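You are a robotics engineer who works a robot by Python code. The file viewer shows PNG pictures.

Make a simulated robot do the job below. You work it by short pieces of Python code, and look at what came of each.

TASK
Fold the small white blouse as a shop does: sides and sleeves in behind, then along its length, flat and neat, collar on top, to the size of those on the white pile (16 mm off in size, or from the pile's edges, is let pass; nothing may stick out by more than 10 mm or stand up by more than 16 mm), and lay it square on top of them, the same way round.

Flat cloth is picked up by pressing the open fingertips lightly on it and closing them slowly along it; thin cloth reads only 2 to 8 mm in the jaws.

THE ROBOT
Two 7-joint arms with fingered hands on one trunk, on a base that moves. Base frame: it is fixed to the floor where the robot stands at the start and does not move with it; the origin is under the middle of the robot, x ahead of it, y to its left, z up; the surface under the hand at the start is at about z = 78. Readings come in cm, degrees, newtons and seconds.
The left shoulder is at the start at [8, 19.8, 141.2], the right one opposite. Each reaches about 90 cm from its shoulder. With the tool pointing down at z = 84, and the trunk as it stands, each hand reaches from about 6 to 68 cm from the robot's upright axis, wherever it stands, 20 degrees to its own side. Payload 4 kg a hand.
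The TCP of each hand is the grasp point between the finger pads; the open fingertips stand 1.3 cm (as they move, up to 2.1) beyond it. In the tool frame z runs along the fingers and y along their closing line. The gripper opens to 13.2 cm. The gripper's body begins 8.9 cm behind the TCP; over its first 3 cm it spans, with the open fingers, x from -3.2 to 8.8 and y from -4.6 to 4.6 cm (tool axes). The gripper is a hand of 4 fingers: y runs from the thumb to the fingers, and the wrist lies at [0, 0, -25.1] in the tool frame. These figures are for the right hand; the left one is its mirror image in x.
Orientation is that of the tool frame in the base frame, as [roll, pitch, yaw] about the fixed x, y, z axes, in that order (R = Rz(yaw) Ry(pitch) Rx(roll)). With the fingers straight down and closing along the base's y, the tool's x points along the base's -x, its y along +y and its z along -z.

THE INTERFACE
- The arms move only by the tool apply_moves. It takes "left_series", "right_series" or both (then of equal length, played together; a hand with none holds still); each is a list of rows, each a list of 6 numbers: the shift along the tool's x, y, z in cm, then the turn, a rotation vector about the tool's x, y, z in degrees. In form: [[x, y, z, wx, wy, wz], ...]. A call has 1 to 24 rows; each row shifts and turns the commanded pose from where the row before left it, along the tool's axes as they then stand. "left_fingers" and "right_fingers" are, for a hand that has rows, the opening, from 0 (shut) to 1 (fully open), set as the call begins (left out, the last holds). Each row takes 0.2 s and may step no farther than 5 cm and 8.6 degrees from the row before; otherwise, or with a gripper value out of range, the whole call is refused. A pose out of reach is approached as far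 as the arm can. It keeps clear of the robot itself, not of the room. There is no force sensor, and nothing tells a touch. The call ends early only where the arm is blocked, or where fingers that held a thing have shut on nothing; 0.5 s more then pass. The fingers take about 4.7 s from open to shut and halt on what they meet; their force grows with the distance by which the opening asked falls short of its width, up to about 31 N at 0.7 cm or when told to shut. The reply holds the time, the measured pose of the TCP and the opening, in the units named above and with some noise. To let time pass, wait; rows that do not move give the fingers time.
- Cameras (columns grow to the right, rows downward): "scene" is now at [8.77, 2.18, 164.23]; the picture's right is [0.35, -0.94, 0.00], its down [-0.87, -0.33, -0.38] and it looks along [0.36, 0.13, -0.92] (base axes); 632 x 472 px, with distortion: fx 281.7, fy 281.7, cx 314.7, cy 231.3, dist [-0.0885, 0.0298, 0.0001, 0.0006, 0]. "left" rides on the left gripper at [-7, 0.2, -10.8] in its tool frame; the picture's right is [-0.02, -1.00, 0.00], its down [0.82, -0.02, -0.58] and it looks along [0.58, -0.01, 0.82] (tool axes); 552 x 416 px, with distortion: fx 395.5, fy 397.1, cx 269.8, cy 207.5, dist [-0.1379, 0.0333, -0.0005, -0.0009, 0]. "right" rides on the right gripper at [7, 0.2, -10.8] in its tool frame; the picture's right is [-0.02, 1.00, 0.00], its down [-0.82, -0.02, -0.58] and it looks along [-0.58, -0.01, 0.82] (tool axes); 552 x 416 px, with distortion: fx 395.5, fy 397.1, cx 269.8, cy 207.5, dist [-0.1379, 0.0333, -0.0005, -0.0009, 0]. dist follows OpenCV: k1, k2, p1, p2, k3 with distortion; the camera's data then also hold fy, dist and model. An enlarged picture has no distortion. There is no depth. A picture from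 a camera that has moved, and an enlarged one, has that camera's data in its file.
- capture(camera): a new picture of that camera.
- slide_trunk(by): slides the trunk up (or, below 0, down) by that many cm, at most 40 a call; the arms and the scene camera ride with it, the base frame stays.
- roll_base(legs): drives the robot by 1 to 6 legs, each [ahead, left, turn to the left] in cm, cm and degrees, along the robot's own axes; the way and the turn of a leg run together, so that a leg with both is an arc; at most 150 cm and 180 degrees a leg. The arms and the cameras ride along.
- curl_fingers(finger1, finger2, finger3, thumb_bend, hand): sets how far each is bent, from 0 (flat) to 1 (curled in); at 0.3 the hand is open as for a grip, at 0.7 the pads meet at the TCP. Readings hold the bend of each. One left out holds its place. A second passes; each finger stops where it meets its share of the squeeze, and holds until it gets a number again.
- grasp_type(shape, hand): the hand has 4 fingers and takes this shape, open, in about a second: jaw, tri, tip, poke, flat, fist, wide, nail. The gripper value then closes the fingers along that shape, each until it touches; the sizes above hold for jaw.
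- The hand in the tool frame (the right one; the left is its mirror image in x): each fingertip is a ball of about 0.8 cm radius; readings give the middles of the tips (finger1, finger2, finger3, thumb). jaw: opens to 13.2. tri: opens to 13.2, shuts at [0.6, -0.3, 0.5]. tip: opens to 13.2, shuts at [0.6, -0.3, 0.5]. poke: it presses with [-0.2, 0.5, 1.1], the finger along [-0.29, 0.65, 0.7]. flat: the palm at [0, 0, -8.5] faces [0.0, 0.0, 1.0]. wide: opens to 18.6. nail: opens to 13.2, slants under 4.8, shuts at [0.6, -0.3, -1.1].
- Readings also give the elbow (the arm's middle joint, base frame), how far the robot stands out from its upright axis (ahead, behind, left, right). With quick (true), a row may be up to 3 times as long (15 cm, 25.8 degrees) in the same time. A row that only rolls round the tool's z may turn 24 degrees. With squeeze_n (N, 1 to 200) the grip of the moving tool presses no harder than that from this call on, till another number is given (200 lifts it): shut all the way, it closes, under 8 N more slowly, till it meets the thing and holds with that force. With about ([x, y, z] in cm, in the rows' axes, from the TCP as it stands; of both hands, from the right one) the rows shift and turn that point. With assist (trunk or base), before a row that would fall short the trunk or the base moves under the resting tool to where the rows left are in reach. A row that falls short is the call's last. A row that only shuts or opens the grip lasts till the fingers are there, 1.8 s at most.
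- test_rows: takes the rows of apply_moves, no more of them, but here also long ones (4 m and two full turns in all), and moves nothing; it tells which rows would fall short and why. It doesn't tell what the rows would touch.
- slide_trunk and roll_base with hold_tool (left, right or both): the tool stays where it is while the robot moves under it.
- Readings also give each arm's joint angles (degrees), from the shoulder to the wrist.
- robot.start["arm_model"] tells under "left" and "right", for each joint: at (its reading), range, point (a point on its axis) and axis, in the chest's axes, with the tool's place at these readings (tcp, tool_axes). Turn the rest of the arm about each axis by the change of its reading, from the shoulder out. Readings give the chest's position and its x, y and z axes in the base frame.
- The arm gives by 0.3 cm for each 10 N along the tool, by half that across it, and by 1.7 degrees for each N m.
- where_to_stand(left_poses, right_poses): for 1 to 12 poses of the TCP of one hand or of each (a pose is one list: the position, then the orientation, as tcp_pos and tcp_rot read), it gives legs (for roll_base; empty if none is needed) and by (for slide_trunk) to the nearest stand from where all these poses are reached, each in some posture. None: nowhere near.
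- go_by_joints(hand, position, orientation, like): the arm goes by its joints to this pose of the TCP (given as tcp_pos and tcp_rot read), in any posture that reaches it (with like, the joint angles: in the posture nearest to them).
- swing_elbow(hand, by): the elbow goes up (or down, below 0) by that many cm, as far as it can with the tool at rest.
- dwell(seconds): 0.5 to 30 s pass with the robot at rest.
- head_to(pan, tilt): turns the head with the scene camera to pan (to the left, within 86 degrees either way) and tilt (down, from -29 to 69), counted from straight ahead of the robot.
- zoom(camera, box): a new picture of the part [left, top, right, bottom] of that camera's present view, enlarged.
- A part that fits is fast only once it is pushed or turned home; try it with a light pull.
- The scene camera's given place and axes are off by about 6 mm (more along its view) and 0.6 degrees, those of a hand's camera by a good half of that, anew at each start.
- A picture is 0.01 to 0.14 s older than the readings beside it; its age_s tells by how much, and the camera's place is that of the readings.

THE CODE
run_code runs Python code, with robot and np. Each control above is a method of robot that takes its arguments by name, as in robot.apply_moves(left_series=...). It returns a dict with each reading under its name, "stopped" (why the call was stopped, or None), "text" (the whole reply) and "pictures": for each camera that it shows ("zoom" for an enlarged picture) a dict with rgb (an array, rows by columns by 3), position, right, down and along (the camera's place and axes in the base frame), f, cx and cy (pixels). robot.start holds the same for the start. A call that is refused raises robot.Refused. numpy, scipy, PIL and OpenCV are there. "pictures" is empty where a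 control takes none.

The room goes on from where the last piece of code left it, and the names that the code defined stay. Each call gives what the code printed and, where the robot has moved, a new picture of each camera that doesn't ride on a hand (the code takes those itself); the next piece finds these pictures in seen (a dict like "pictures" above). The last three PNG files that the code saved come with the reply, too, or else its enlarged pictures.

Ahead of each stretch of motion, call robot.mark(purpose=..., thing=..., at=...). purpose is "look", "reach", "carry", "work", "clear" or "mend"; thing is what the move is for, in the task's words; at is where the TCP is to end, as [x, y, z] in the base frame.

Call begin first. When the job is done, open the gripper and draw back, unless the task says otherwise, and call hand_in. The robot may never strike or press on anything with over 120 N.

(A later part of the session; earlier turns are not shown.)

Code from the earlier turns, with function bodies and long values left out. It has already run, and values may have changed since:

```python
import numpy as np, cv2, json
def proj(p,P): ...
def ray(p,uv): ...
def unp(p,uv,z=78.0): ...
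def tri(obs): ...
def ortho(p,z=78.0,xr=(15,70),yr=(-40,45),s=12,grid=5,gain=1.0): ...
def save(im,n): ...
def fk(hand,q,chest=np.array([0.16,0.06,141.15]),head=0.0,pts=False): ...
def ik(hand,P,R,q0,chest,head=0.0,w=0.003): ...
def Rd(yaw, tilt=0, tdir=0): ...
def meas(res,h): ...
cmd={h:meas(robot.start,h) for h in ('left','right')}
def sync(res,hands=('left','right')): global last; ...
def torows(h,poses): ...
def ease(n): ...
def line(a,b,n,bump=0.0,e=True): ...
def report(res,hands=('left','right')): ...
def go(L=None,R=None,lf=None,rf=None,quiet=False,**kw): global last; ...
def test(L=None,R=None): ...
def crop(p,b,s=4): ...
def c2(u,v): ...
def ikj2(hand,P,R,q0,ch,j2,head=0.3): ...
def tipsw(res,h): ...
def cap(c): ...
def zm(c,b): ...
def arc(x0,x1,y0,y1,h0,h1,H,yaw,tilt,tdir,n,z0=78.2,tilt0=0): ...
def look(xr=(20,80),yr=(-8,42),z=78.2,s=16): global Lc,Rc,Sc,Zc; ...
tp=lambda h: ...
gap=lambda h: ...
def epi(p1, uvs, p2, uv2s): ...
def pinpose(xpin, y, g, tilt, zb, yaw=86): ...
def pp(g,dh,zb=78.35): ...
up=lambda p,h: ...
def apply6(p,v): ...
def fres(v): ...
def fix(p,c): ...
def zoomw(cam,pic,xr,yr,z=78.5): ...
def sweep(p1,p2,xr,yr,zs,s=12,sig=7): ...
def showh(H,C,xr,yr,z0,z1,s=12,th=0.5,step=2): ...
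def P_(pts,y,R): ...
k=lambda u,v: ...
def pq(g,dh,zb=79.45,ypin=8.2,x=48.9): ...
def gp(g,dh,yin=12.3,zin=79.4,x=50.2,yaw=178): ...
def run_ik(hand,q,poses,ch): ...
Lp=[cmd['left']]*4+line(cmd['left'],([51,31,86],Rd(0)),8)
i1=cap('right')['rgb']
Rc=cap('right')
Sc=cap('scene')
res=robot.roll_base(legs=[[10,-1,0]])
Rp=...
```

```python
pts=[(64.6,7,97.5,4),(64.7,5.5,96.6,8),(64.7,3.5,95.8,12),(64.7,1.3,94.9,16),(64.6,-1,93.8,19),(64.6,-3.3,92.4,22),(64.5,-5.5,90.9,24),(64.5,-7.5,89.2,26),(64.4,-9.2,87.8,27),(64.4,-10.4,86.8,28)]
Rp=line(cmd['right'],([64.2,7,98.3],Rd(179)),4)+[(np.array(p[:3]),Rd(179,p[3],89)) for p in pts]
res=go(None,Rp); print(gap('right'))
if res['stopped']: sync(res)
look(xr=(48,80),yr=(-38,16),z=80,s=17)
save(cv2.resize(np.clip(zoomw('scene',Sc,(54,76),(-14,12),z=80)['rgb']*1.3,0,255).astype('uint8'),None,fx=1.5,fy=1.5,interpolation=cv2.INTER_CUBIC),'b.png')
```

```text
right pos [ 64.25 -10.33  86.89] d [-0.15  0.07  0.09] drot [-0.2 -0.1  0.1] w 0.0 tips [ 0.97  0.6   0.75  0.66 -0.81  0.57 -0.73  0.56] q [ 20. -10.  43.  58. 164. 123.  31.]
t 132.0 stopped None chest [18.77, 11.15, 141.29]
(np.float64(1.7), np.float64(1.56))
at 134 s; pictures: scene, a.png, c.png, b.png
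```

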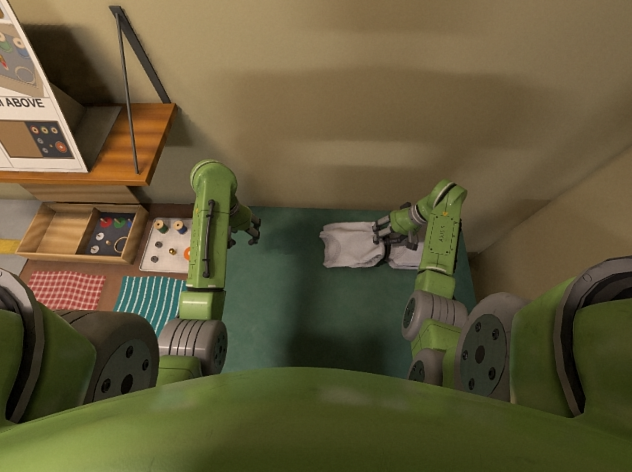

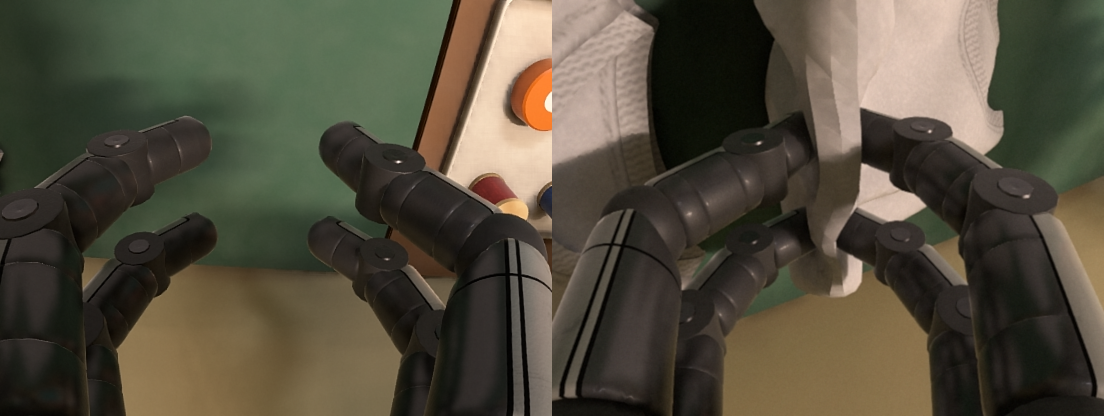

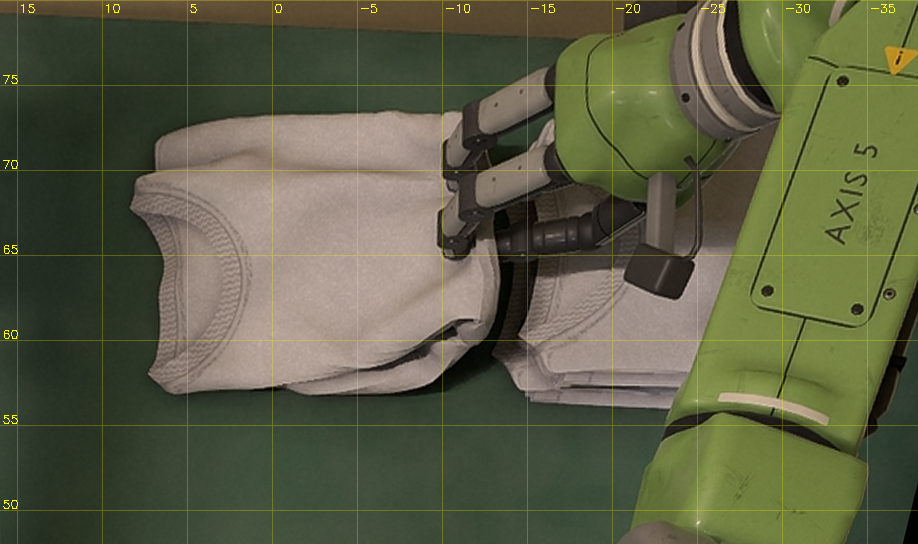

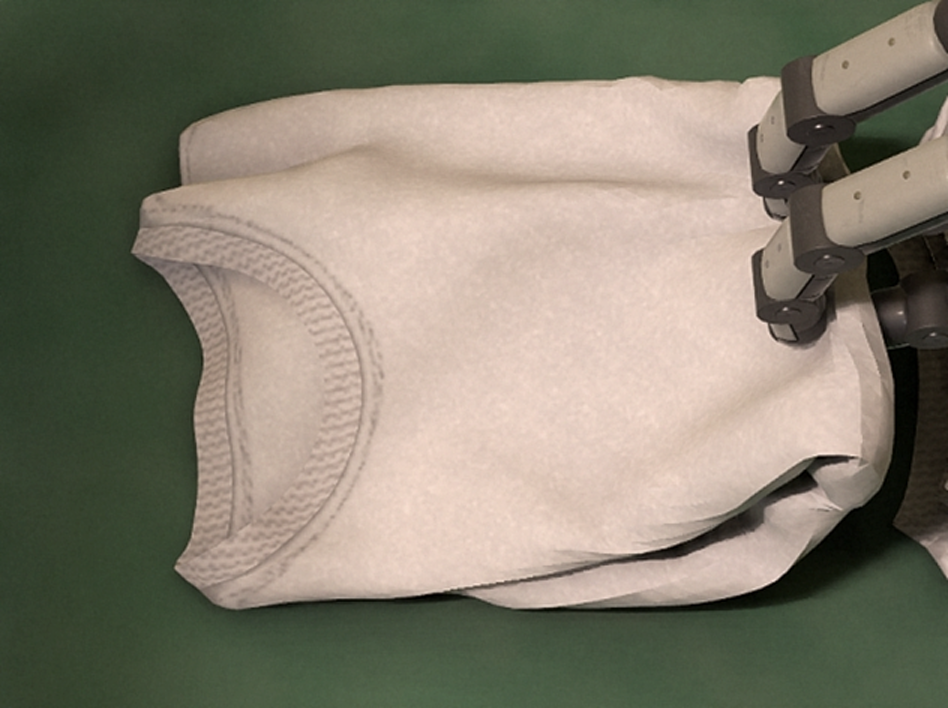

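```python
d=zoomw('scene',Sc,(54,76),(-14,12),z=80);a=zm('right',[300,0,480,230])
save(cv2.resize(np.clip(a['rgb']*1.3,0,255).astype('uint8'),None,fx=1.5,fy=1.5,interpolation=cv2.INTER_CUBIC),'a.png')
for zz in (79,80,81,82): print(zz,proj(a,unp(d,k(133,250),zz))[0]*1.5,unp(d,k(133,250),zz),proj(a,unp(d,k(176,570),zz))[0]*1.5)
```

```text
79 [560.66 314.  ] [68.26  8.24 79.  ] [ 635.95 -118.39]
80 [595.83 309.14] [67.79  8.27 80.  ] [ 684.02 -138.75]
81 [633.71 303.89] [67.33  8.3  81.  ] [ 736.57 -161.01]
82 [674.62 298.24] [66.86  8.32 82.  ] [ 794.26 -185.43]
at 137 s; pictures: a.png
```

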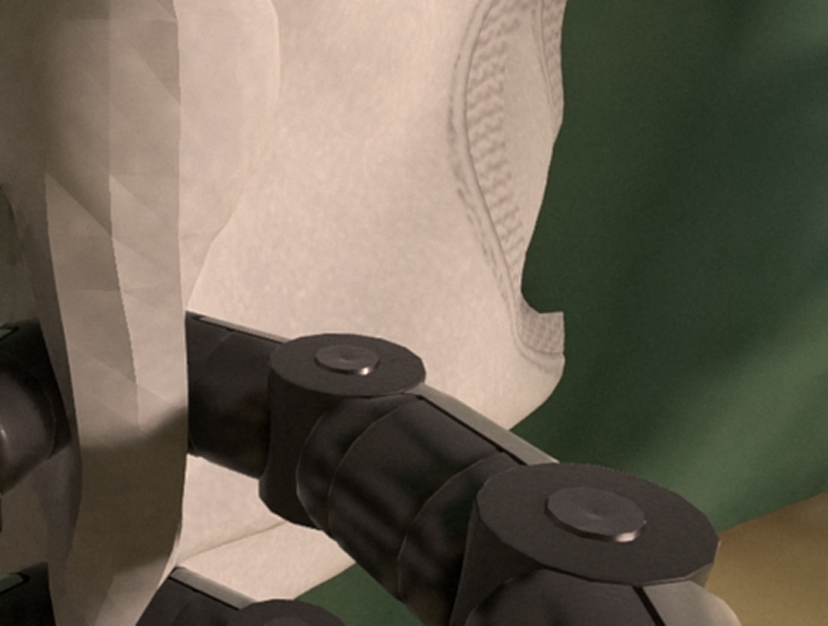

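```python
d=zm('scene',[316,215,360,250]);e=zm('scene',[345,215,395,272])
f=lambda p:cv2.resize(np.clip((p['rgb'].astype(float)-40)*1.7,0,255).astype('uint8'),None,fx=1.5,fy=1.5,interpolation=cv2.INTER_CUBIC)
save(f(d),'a.png');save(f(e),'b.png')
```

```text
at 140 s; pictures: a.png, b.png
```

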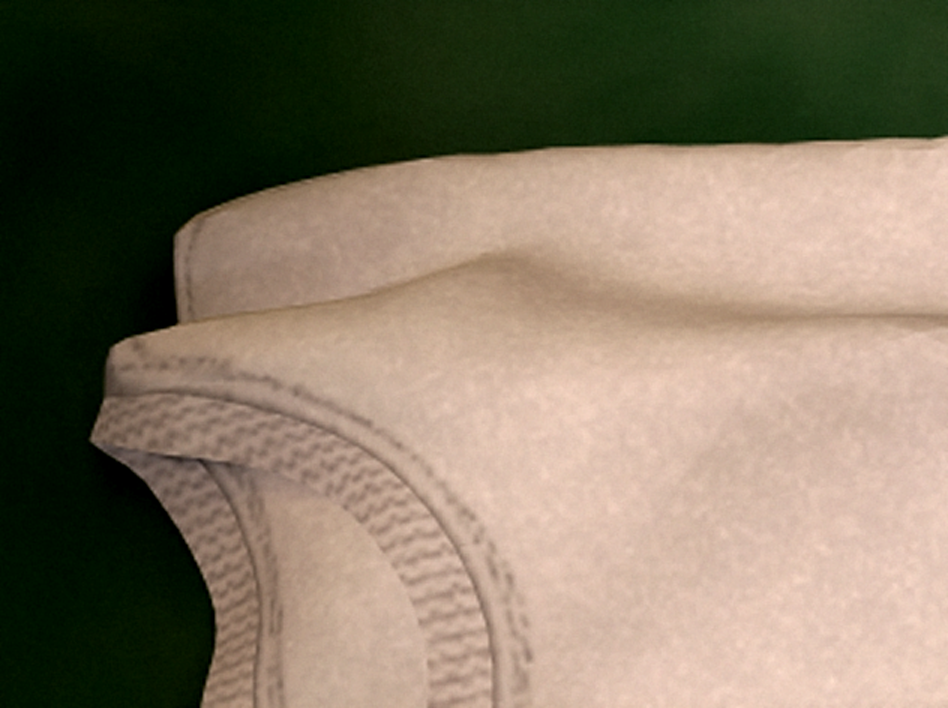

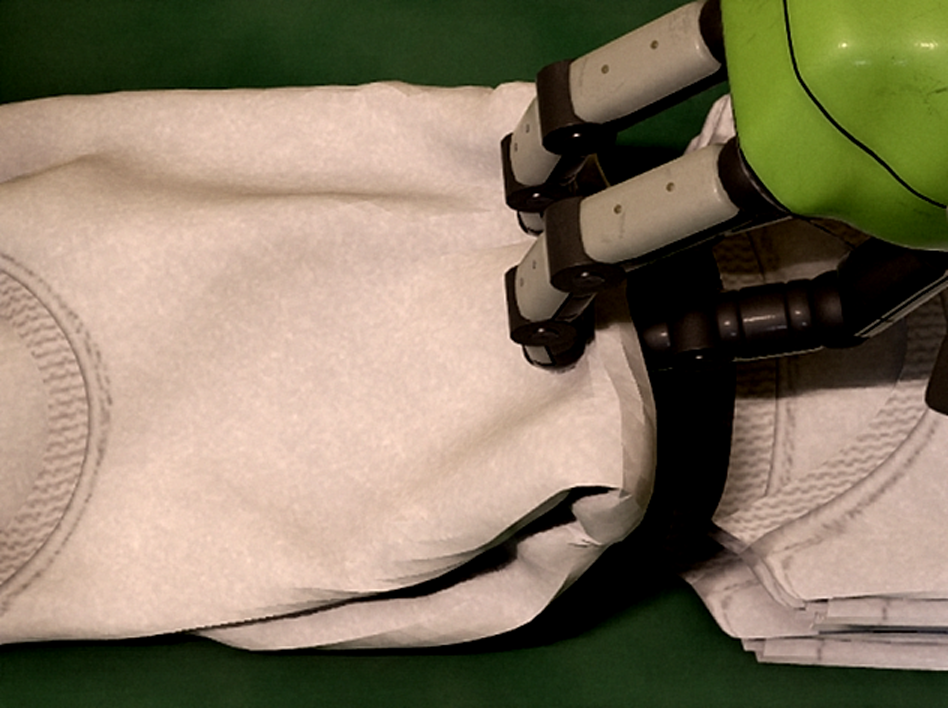

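```python
pts=[(64.35,-11.3,87.6,28),(64.3,-12.8,88.4,27),(64.25,-14.8,88.9,26),(64.2,-17.2,89.0,26),(64.1,-19.8,88.8,26),(64.0,-22.4,88.3,27),(63.95,-24.9,87.7,28),(63.9,-27.1,87.0,30),(63.85,-29,86.3,32),(63.8,-30.4,85.7,33),(63.8,-31.3,85.3,34)]
Rp=[(np.array(p[:3]),Rd(179,p[3],89)) for p in pts]
test(None,Rp)
res=go(None,Rp); print(gap('right'))
if res['stopped']: sync(res)
look(xr=(50,80),yr=(-42,-4),z=84,s=22)
save(cv2.resize(np.clip(zoomw('scene',Sc,(54,76),(-38,-8),z=83)['rgb']*1.3,0,255).astype('uint8'),None,fx=1.5,fy=1.5,interpolation=cv2.INTER_CUBIC),'b.png')
```

```text
every row is in reach
right fingertips at the last pose, as now bent (base frame): [[61.8, -30.0, 85.5], [65.4, -30.3, 85.3], [65.4, -31.6, 84.5], [61.8, -31.5, 84.6]]
right pos [ 63.64 -31.3   85.39] d [-0.16  0.    0.09] drot [ 0.1 -0.3  0.1] w 0.0 tips [ 0.97  0.6   0.75  0.66 -0.81  0.57 -0.73  0.56] q [ 45.  31.  18.  24. 163. 120.   3.]
t 145.3 stopped None chest [18.8, 11.06, 141.29]
(np.float64(1.7), np.float64(1.56))
at 146 s; pictures: scene, a.png, c.png, b.png
```

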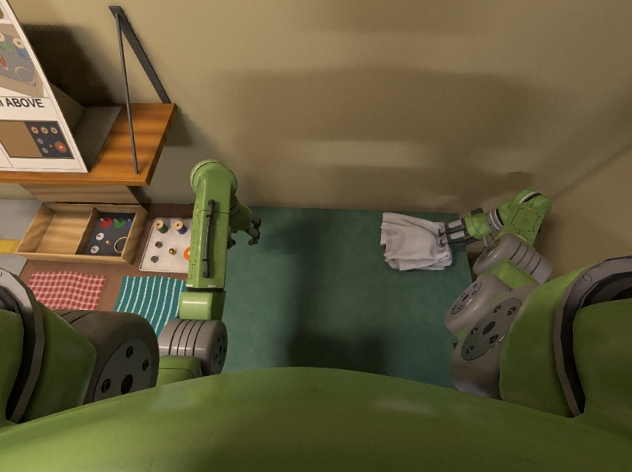

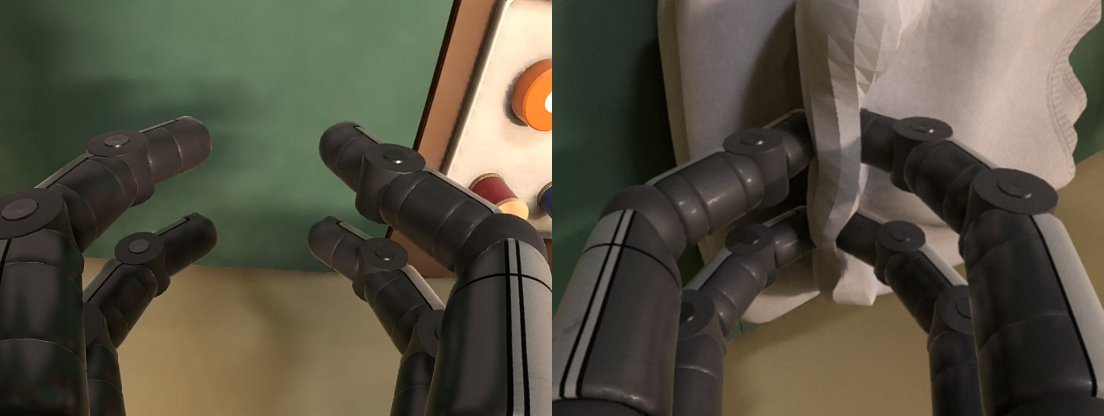

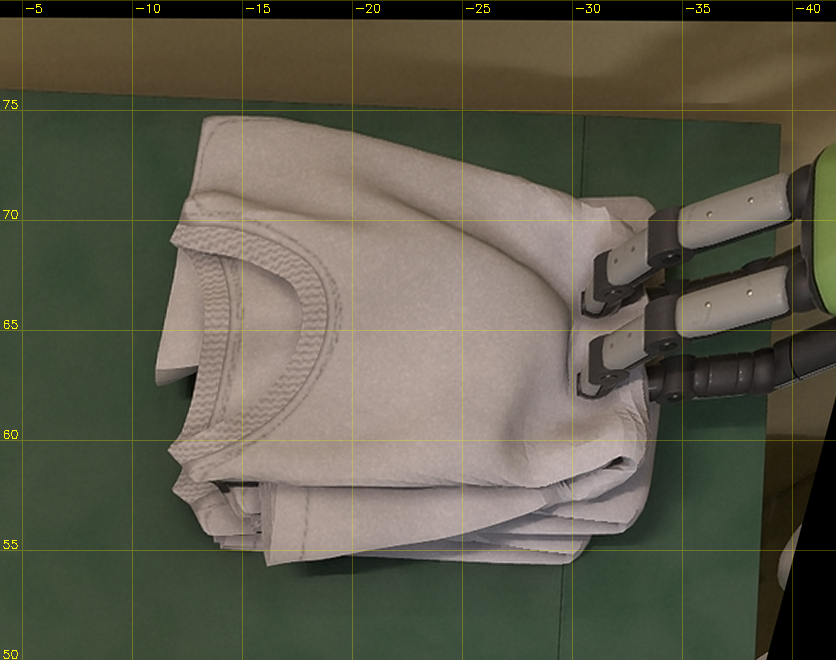

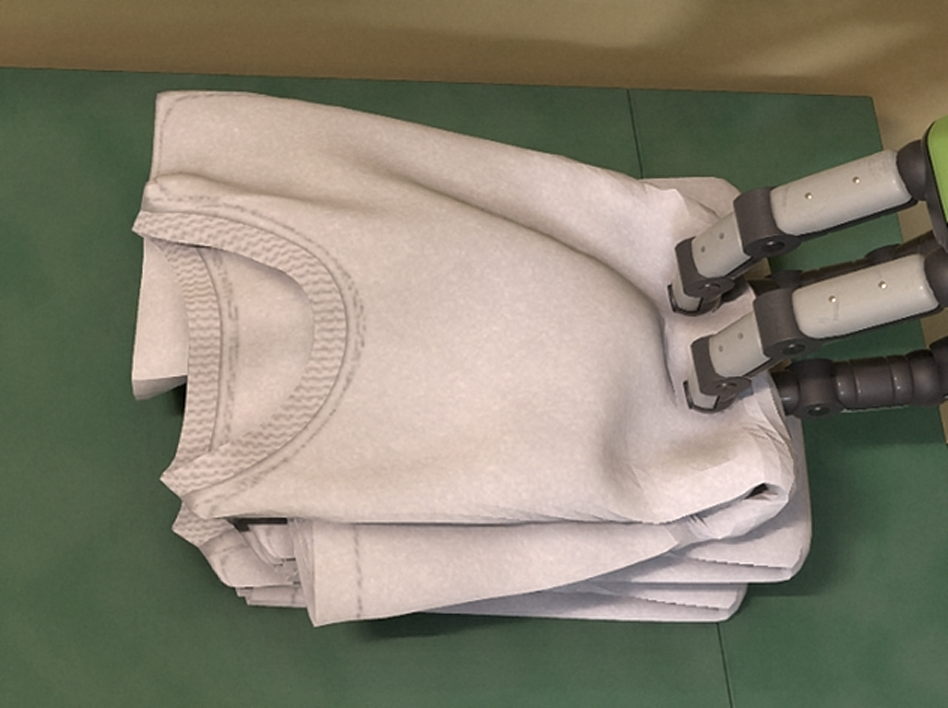

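```python
robot.mark(purpose='mend',thing='lay the loosened white blouse back on the mat',at=[64.3,13,80.8])
from scipy.interpolate import CubicSpline
def spl(pts,n):
    pts=np.array(pts,float); s_=np.r_[0,np.cumsum(np.linalg.norm(np.diff(pts[:,:3],axis=0),axis=1))]
    return CubicSpline(s_/s_[-1],pts)(np.clip(ease(n),0,1))
pts=[(63.8,-31.3,85.3,34),(64,-29,88.5,29),(64.1,-25.5,92,22),(64.2,-21,95.3,15),(64.3,-16,97.5,8),(64.3,-11.5,98,2),(64.3,-6.5,96.6,-4),(64.3,-1.5,94.3,-9),(64.3,2.8,91.3,-13),(64.3,6.5,88,-16),(64.3,9.5,85,-19),(64.3,11.8,82.5,-21),(64.3,13,80.8,-22)]
Rp=[(p[:3],Rd(179,p[3],89)) for p in spl(pts,24)]
Lp=line(cmd['left'],([61,31,88],Rd(0)),5,e=False)+line((np.array([61,31,88.]),Rd(0)),([62,39.5,85],Rd(0)),8); Lp+=[Lp[-1]]*(24-len(Lp))
test(Lp,Rp)
res=go(Lp,Rp); print(gap('right'))
if res['stopped']: sync(res)
look(xr=(48,80),yr=(-20,24),z=80,s=20)
```

```text
every row is in reach
left fingertips at the last pose, as now bent (base frame): [[60.0, 37.1, 84.6], [63.6, 37.1, 84.6], [63.6, 41.9, 84.6], [59.9, 42.0, 84.6]]
right fingertips at the last pose, as now bent (base frame): [[62.4, 13.8, 79.9], [66.0, 13.5, 80.1], [65.9, 12.1, 80.7], [62.3, 12.3, 80.7]]
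left pos [61.87 39.56 85.01] d [-0.13  0.06  0.01] drot [-0.  -0.1 -0.2] w 3.32 tips [ 2.34  0.58  2.42  0.57 -2.4   0.48 -2.5   0.48] q [  14.  -19.   46.   66.   38. -114.  -66.]
right pos [64.16 13.08 80.92] d [-0.14  0.08  0.12] drot [ 0.2  0.1 -0. ] w 0.0 tips [ 0.87  0.48  0.75  0.66 -0.78  0.64 -0.73  0.56] q [-40.  24.  14.  40. 127. 111.  96.]
t 151.3 stopped None chest [18.81, 11.35, 141.28]
(np.float64(1.6), np.float64(1.53))
at 151 s; pictures: scene, a.png, c.png
```

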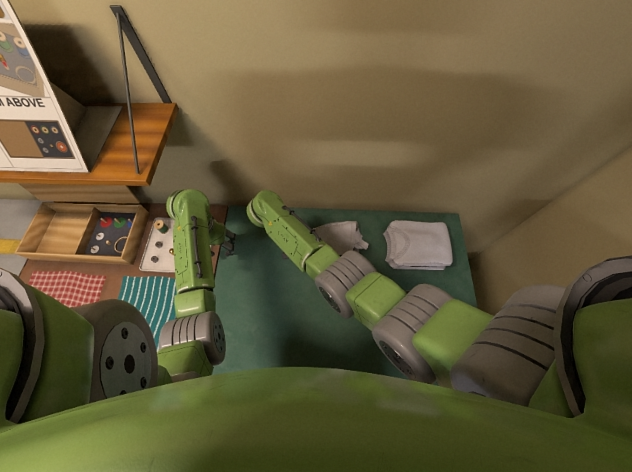

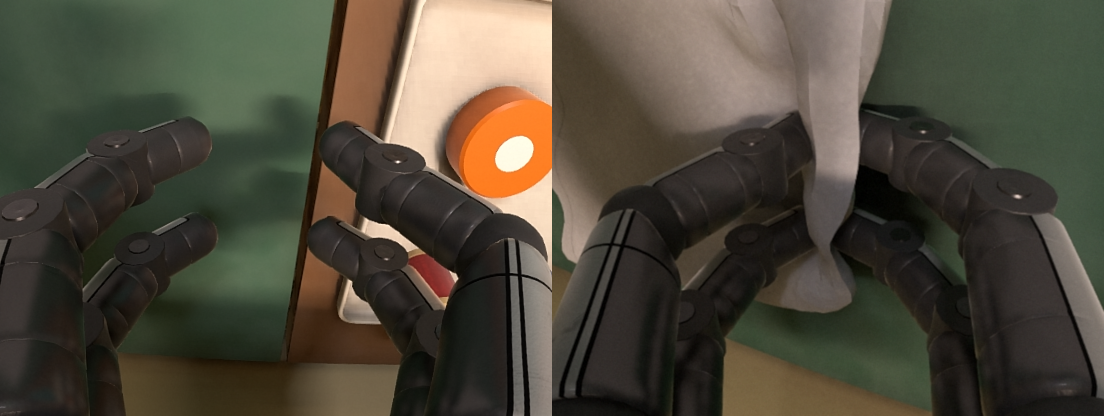

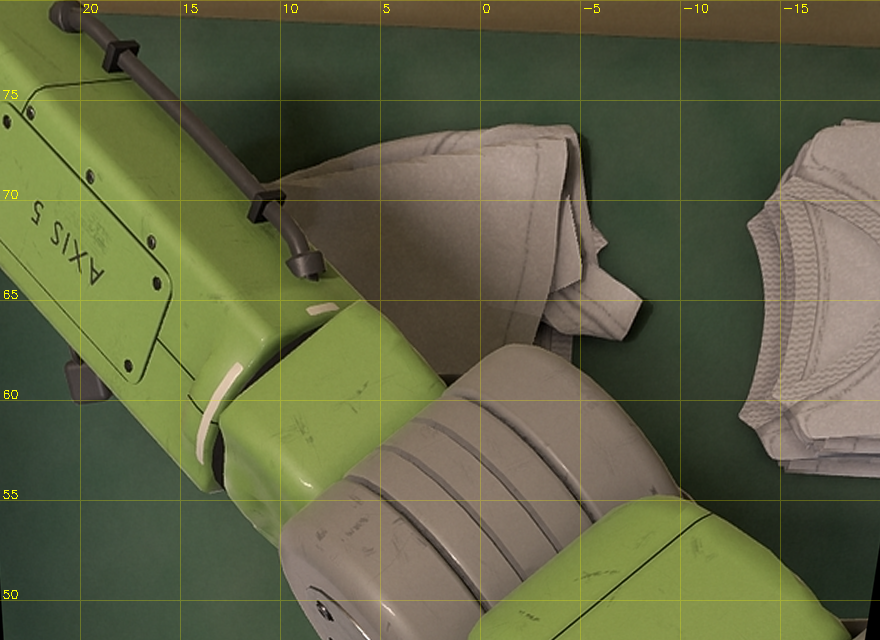

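```python
robot.mark(purpose='clear',thing='white blouse',at=[64,-24,91])
Rp=[([64.3,13.2,81.0],Rd(179,18,-91)),([64.3,13.6,81.1],Rd(179,14,-91)),([64.3,14.0,81.2],Rd(179,10,-91)),([64.3,14.4,81.4],Rd(179,6,-91)),([64.3,14.8,82],Rd(179,3,-91)),([64.3,15,83.5],Rd(179)),([64.3,14.5,86],Rd(179))]
Rp+=line(Rp[-1],([64,-24,91],Rd(179)),13,bump=1.5)
res=go(None,Rp,rf=3.5/13.2)
if res['stopped']: sync(res)
look(xr=(48,80),yr=(-20,24),z=80,s=20)
def big(xr,yr,z=80,g=1.25,n='b.png'):
    global BZ
    BZ=zoomw('scene',cap('scene'),xr,yr,z=z); save(cv2.resize(np.clip(BZ['rgb']*g,0,255).astype('uint8'),None,fx=1.5,fy=1.5,interpolation=cv2.INTER_CUBIC),n)
big((53,76),(-10,18))
```

```text
right pos [ 63.79 -23.98  91.06] d [-0.21  0.02  0.06] drot [-0.  -0.2  0. ] w 3.55 tips [ 2.48  0.45  2.54  0.44 -2.48  0.49 -2.58  0.51] q [ 22. -10.  45.  68. 134. 128.  23.]
t 156.3 stopped None chest [18.78, 11.15, 141.57]
at 156 s; pictures: scene, a.png, c.png, b.png
```

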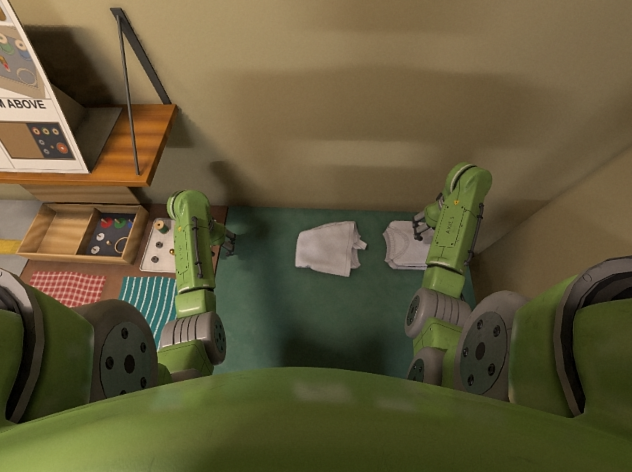

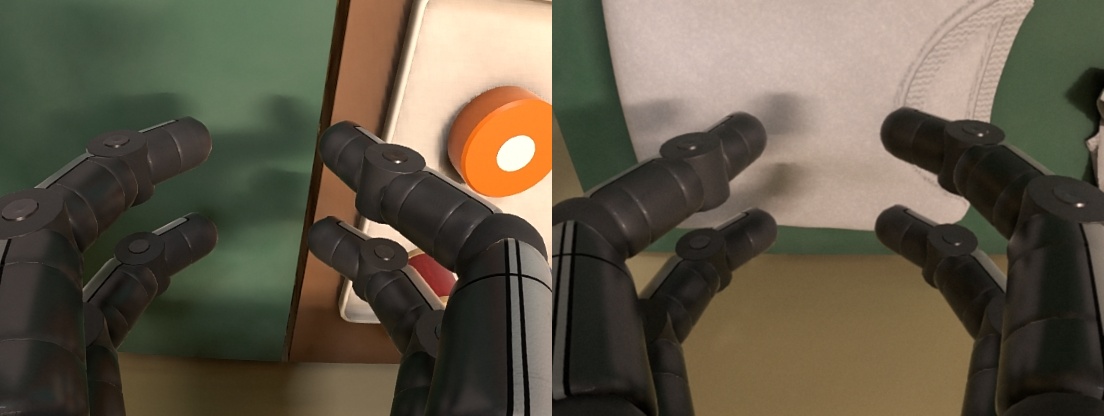

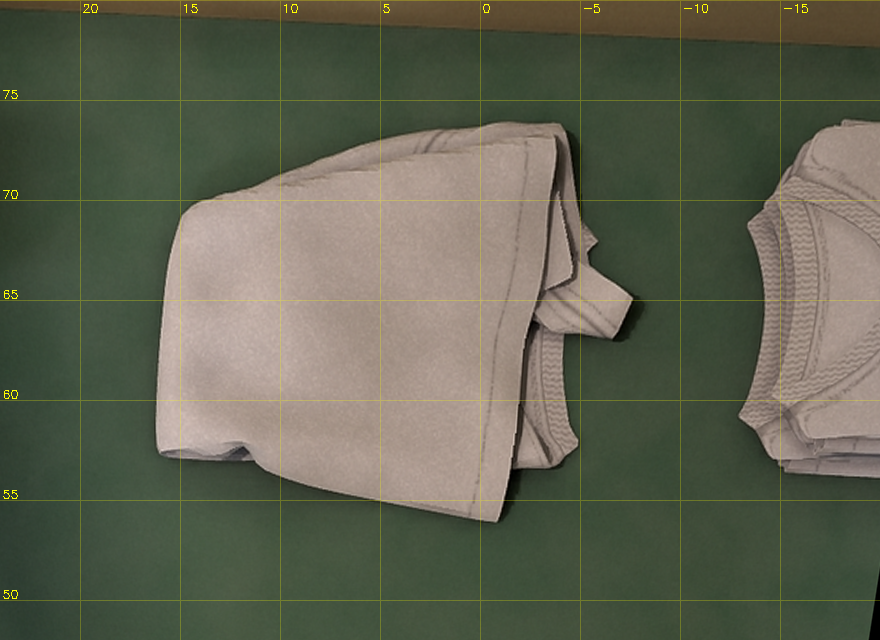

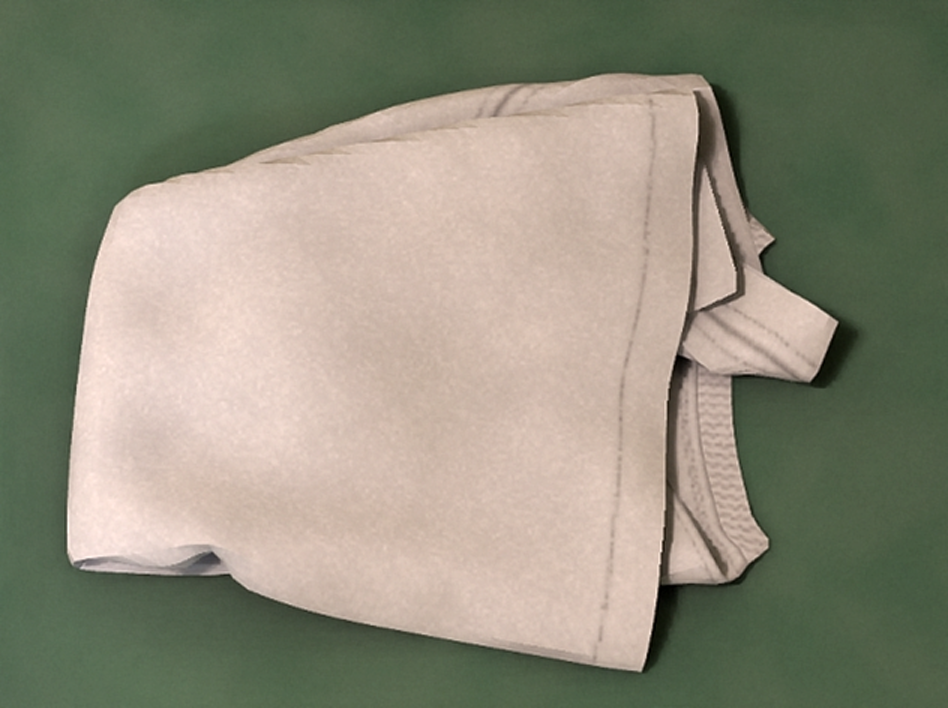

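```python
robot.mark(purpose='mend',thing='open the length fold of the white blouse',at=[61.2,-1,80.3])
def two(pa,pb,zb_a,zb_b,hand,yawref):
    # pose that puts one finger pair (middle) at pa and the other at pb, ball bottoms at the given heights; returns pose and opening
    A=np.array([*pa,zb_a+0.8]);B=np.array([*pb,zb_b+0.8]);y=(B-A)/np.linalg.norm(B-A)
    if y@Rd(yawref)[:,1]<0:y=-y
    x=np.cross(y,[0,0,-1.]);x/=np.linalg.norm(x);R=np.stack([x,y,np.cross(x,y)],1)
    return ((A+B)/2-0.5*R[:,2],R),np.linalg.norm(B-A)-1.6
p0,g=two((61.6,1.6),(60.9,-3.7),79.05,78.9,'left',0); print(p0[0],g)
Lp=line(cmd['left'],up(p0,4),13,bump=3.0)
test(Lp)
res=go(Lp,None,lf=g/13.2)
Lc=cap('left');save(np.clip(np.hstack([Lc['rgb'],cv2.resize(ortho(Lc,z=79.8,xr=(54,72),yr=(-9,9),s=24,grid=2),(416,416))])*1.3,0,255).astype('uint8'),'a.png');print(tipsw(res,'left'))
```

```text
[61.25 -1.06 80.27] 3.7481305144882175
every row is in reach
left fingertips at the last pose, as now bent (base frame): [[59.0, -3.2, 83.7], [62.5, -3.6, 83.8], [63.2, 1.1, 83.9], [59.5, 1.7, 83.9]]
left pos [61.17 -1.06 84.29] d [-0.08  0.    0.02] drot [0.3 0.1 0.1] w 3.77 tips [ 2.65  0.49  2.66  0.52 -2.65  0.41 -2.76  0.47] q [ -43.   10.   36.   40.   31. -104.  -21.]
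t 160.0 stopped None chest [18.82, 10.98, 141.52]
[[59.04 -3.44 83.72]
 [62.6  -3.91 83.68]
 [63.27  1.35 83.96]
 [59.61  1.94 83.92]]
at 160 s; pictures: scene, a.png
```

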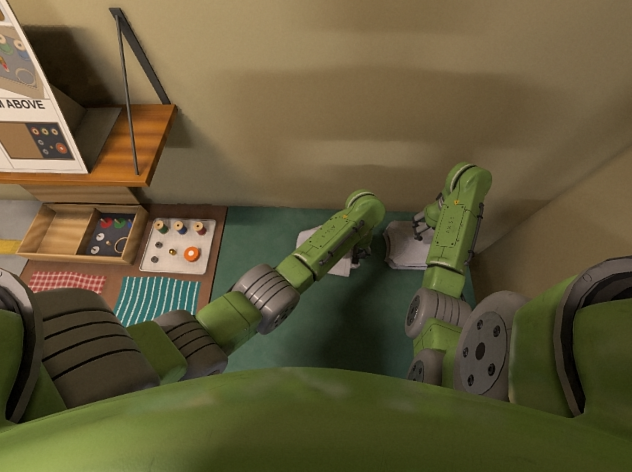

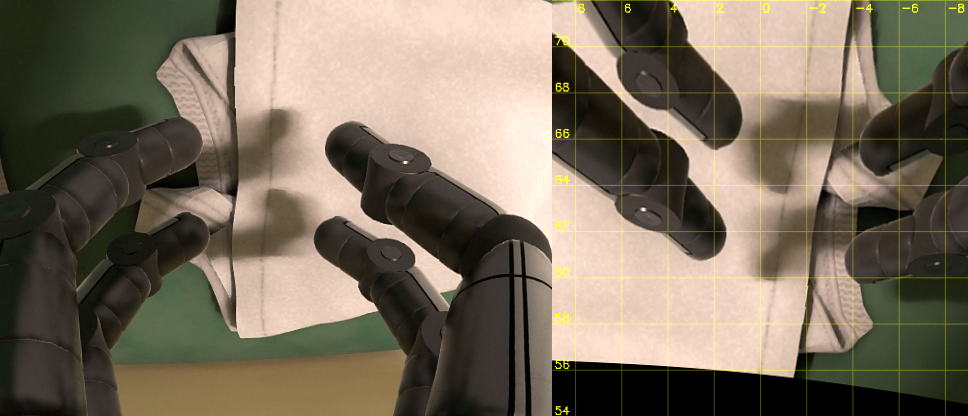

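```python
res=go([up(p0,2.3),up(p0,0.9),up(p0,0.2),p0],None)
ims=[cap('left')['rgb']]
dv=np.array([0.13,0.99,0])
res=go([(p0[0]+dv*s_,p0[1]) for s_ in (0.7,1.25,1.6,1.75,1.75,1.75)],None,lf=0); print(gap('left'))
ims.append(cap('left')['rgb'])
pl=cmd['left']
res=go([(pl[0]+np.array(v),pl[1]) for v in ((0,0.2,0.8),(0.1,0.8,2.2),(0.3,1.8,3.8),(0.5,3.2,5.2))],None); print(gap('left'))
ims.append(cap('left')['rgb'])
save(np.clip(np.hstack(ims)*1.2,0,255).astype('uint8'),'a.png')
```

```text
left pos [61.16 -1.05 80.3 ] d [-0.09  0.01  0.03] drot [ 0.1 -0.2  0.1] w 3.77 tips [ 2.65  0.49  2.66  0.52 -2.65  0.41 -2.76  0.47] q [-43.  14.  28.  36.  27. -95. -25.]
t 161.1 stopped None chest [18.78, 11.03, 141.53]
left pos [61.35  0.67 80.34] d [-0.13  0.    0.07] drot [-0.  -0.2  0.1] w 0.0 tips [ 0.81  0.62  0.79  0.68 -0.91  0.62 -1.03  0.65] q [-42.  10.  30.  39.  28. -97. -26.]
t 162.9 stopped None chest [18.8, 11.01, 141.23]
(np.float64(1.84), np.float64(1.7000000000000002))
left pos [61.79  3.95 85.48] d [-0.19  0.08  0.01] drot [-0.  -0.2  0.1] w 0.0 tips [ 0.58  0.6   0.21  0.5  -0.55  0.71 -0.85  0.68] q [ -38.   -0.   42.   47.   34. -110.  -24.]
t 164.8 stopped None chest [18.77, 11.09, 141.25]
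(np.float64(1.43), np.float64(0.76))
at 165 s; pictures: scene, a.png
```

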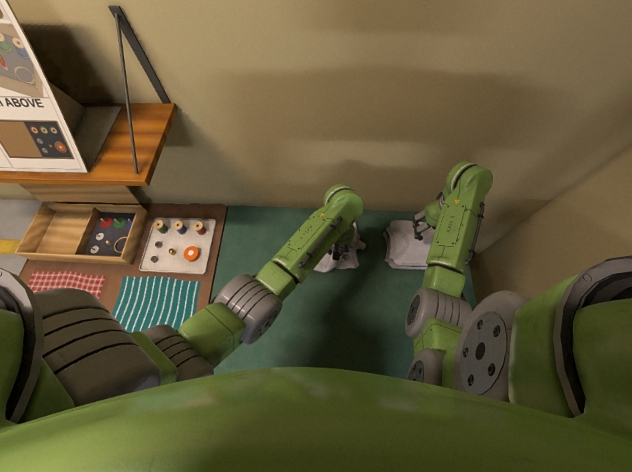

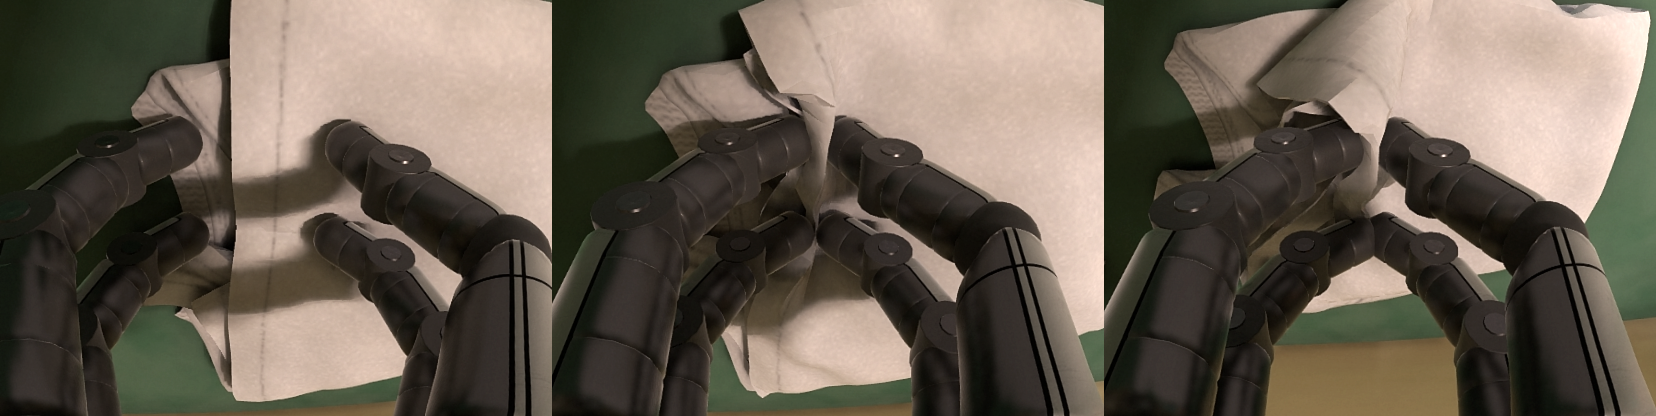

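```python
pts=[(62,3.9,85.5,0,-7.5),(62,9,88,-4,-5),(62,16,89,-9,-2),(62,23,87.5,-14,0),(62,28.5,84.7,-19,2),(62,31.8,82,-23,4),(62,33.3,80.6,-25,5)]
Lp=[(p[:3],Rd(p[4],p[3],90)) for p in spl(pts,16)]
test(Lp)
res=go(Lp,None); print(gap('left'))
if res['stopped']: sync(res)
look(xr=(48,80),yr=(-14,40),z=79,s=18)
```

```text
every row is in reach
left fingertips at the last pose, as now bent (base frame): [[60.1, 32.4, 80.4], [63.7, 33.1, 80.2], [63.6, 33.7, 79.7], [59.9, 33.6, 79.8]]
left pos [61.86 33.29 80.61] d [-0.14 -0.01  0.01] drot [ 0.2 -0.3 -0. ] w 0.0 tips [ 0.69  0.68  0.21  0.5  -0.55  0.71 -0.73  0.67] q [  20.  -12.   40.   53.   59. -110.  -72.]
t 169.2 stopped None chest [18.79, 11.19, 141.25]
(np.float64(1.42), np.float64(0.76))
at 169 s; pictures: scene, a.png, c.png
```

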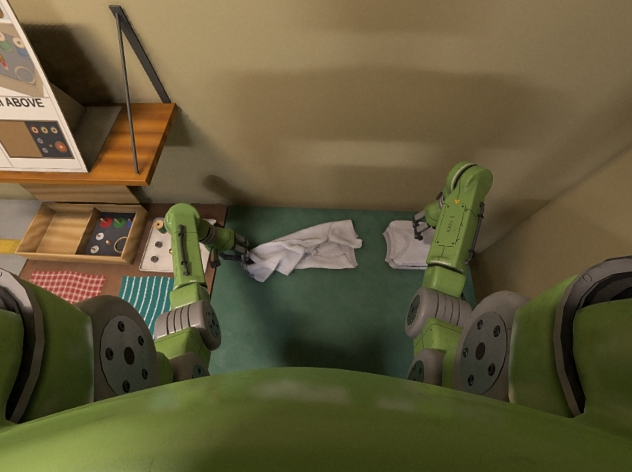

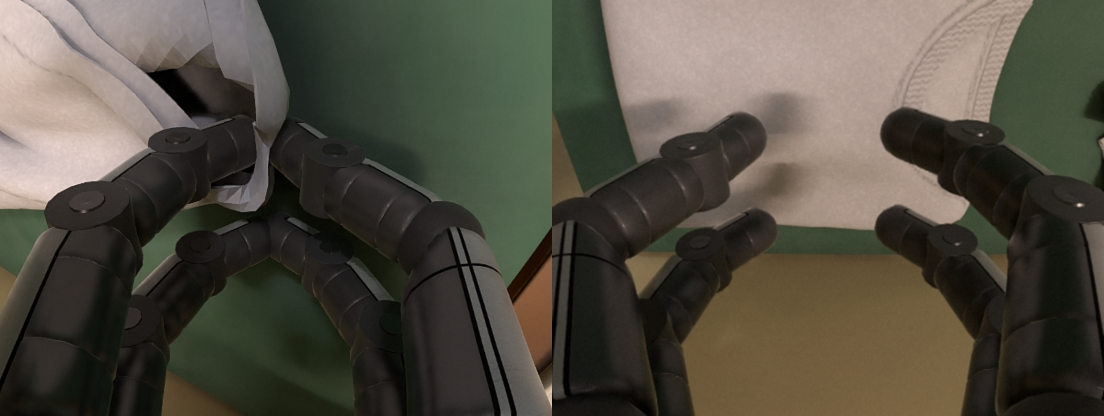

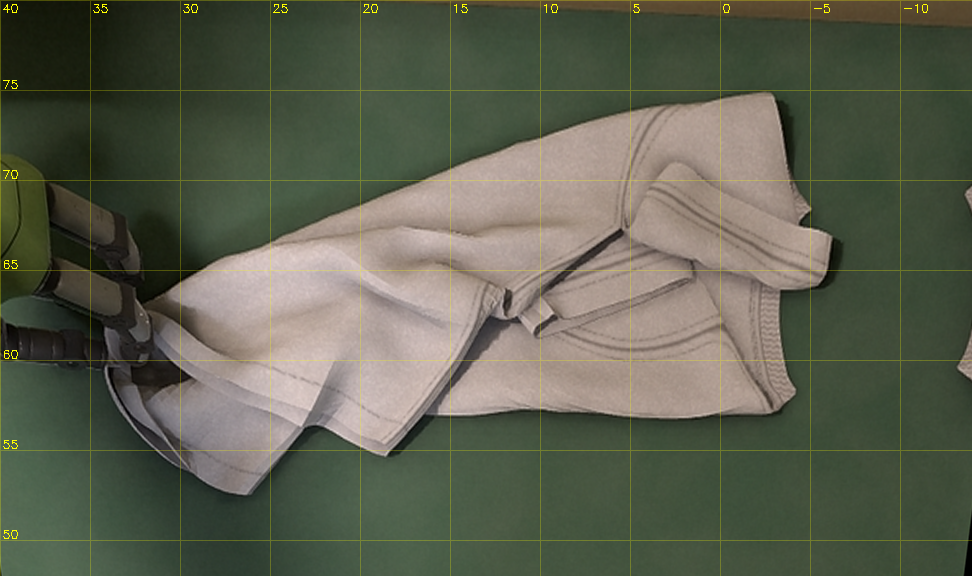

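```python
def enh(p,s=1.6,g=1.7,o=45): return cv2.resize(np.clip((p['rgb'].astype(float)-o)*g,0,255).astype('uint8'),None,fx=s,fy=s,interpolation=cv2.INTER_CUBIC)
d=zm('scene',[236,228,316,288]);e=zm('scene',[292,214,372,274]);a=zm('left',[0,0,330,250])
save(enh(d),'a.png');save(enh(e),'b.png');save(enh(a,g=1.3,o=20),'c.png')
```

```text
at 169 s; pictures: a.png, b.png, c.png
```

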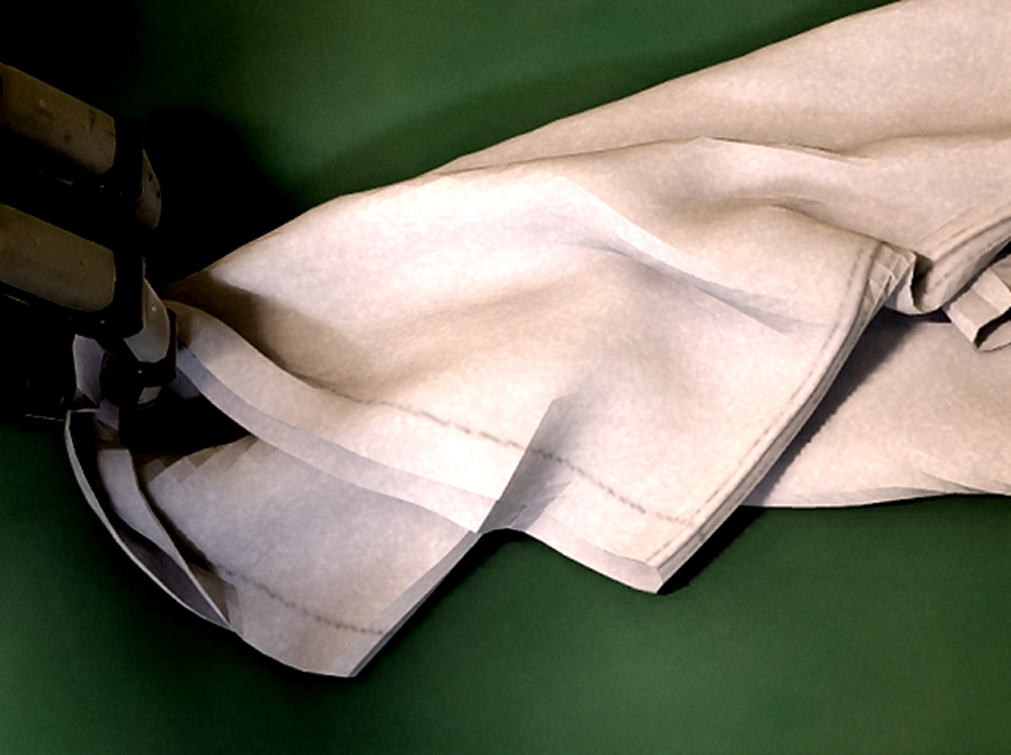

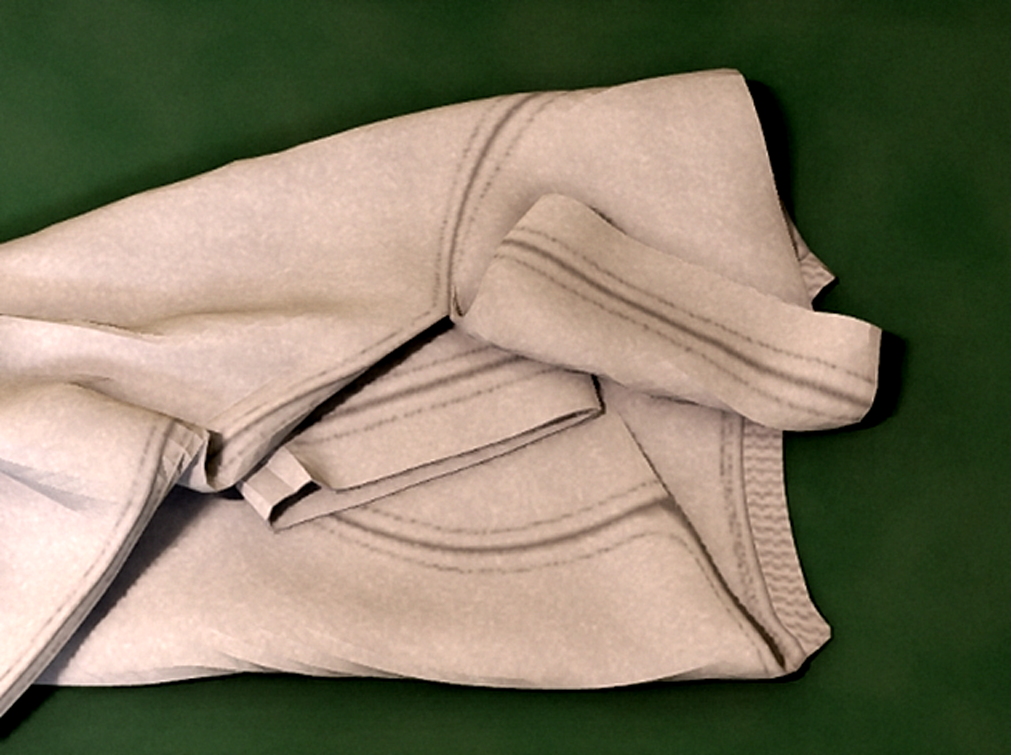

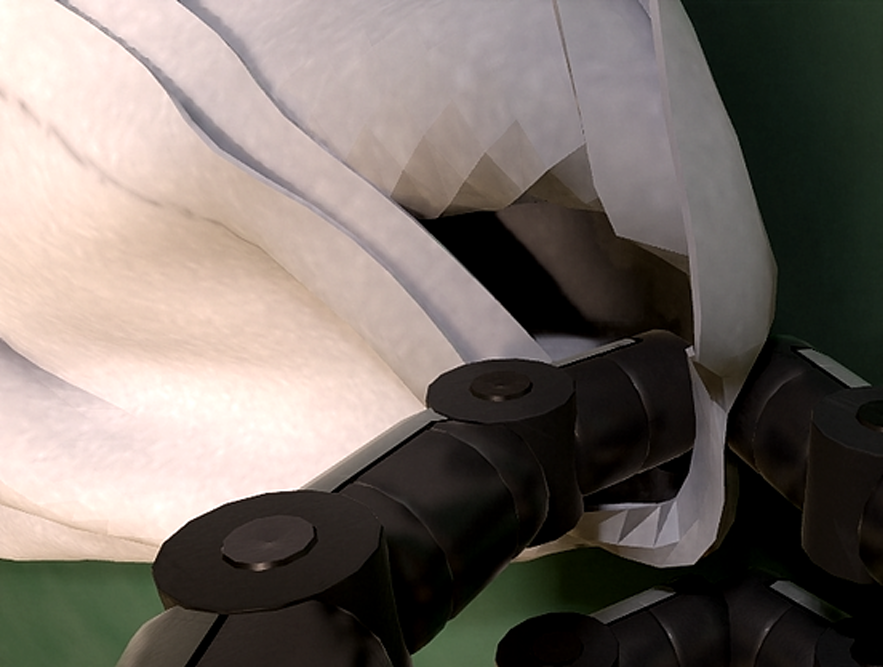

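```python
robot.mark(purpose='mend',thing='slide the white blouse back to where its sides can be opened',at=[47.3,3.8,79.7])
r0=(np.array([60.3,3.8,79.72]),Rd(179))
Rp=line(cmd['right'],up(r0,4),9,bump=1.5)+[up(r0,2),up(r0,0.7),r0]
res=go(None,Rp,rf=6/13.2)
if not res['stopped']:
    res=robot.roll_base(legs=[[-13,0.5,0]]); 
    for h in ('left','right'):
        p,r_=meas(res,h); cmd[h]=(np.array([p[0],p[1],cmd[h][0][2]]),cmd[h][1])
    last=res; report(res); print(res['robot x, y, heading'],gap('left'))
look(xr=(32,70),yr=(-12,42),z=79,s=18)
```

```text
right pos [60.16  3.95 79.91] d [-0.14  0.15  0.19] drot [-0.  -0.2  0. ] w 5.97 tips [ 3.74  0.43  3.84  0.59 -3.8   0.44 -3.79  0.51] q [-21. -10.  26.  72. 146. 107.  78.]
t 172.0 stopped None chest [18.73, 11.27, 141.26]
left pos [48.76 33.99 80.66] d [0.   0.   0.06] drot [ 0.1 -0.4  0.1] w 0.0 tips [ 0.69  0.68  0.21  0.5  -0.55  0.71 -0.73  0.67] q [  20.  -12.   40.   53.   59. -110.  -72.]
right pos [47.1   4.6  79.81] d [0.   0.   0.09] drot [-0.1 -0.2  0.1] w 6.0 tips [ 3.74  0.43  3.84  0.59 -3.8   0.44 -3.79  0.51] q [-21. -10.  26.  72. 146. 106.  78.]
t 173.9 stopped None chest [5.6, 11.81, 141.25]
[5.5, 11.53, 0.1] (np.float64(1.42), np.float64(0.76))
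at 174 s; pictures: scene, a.png, c.png
```

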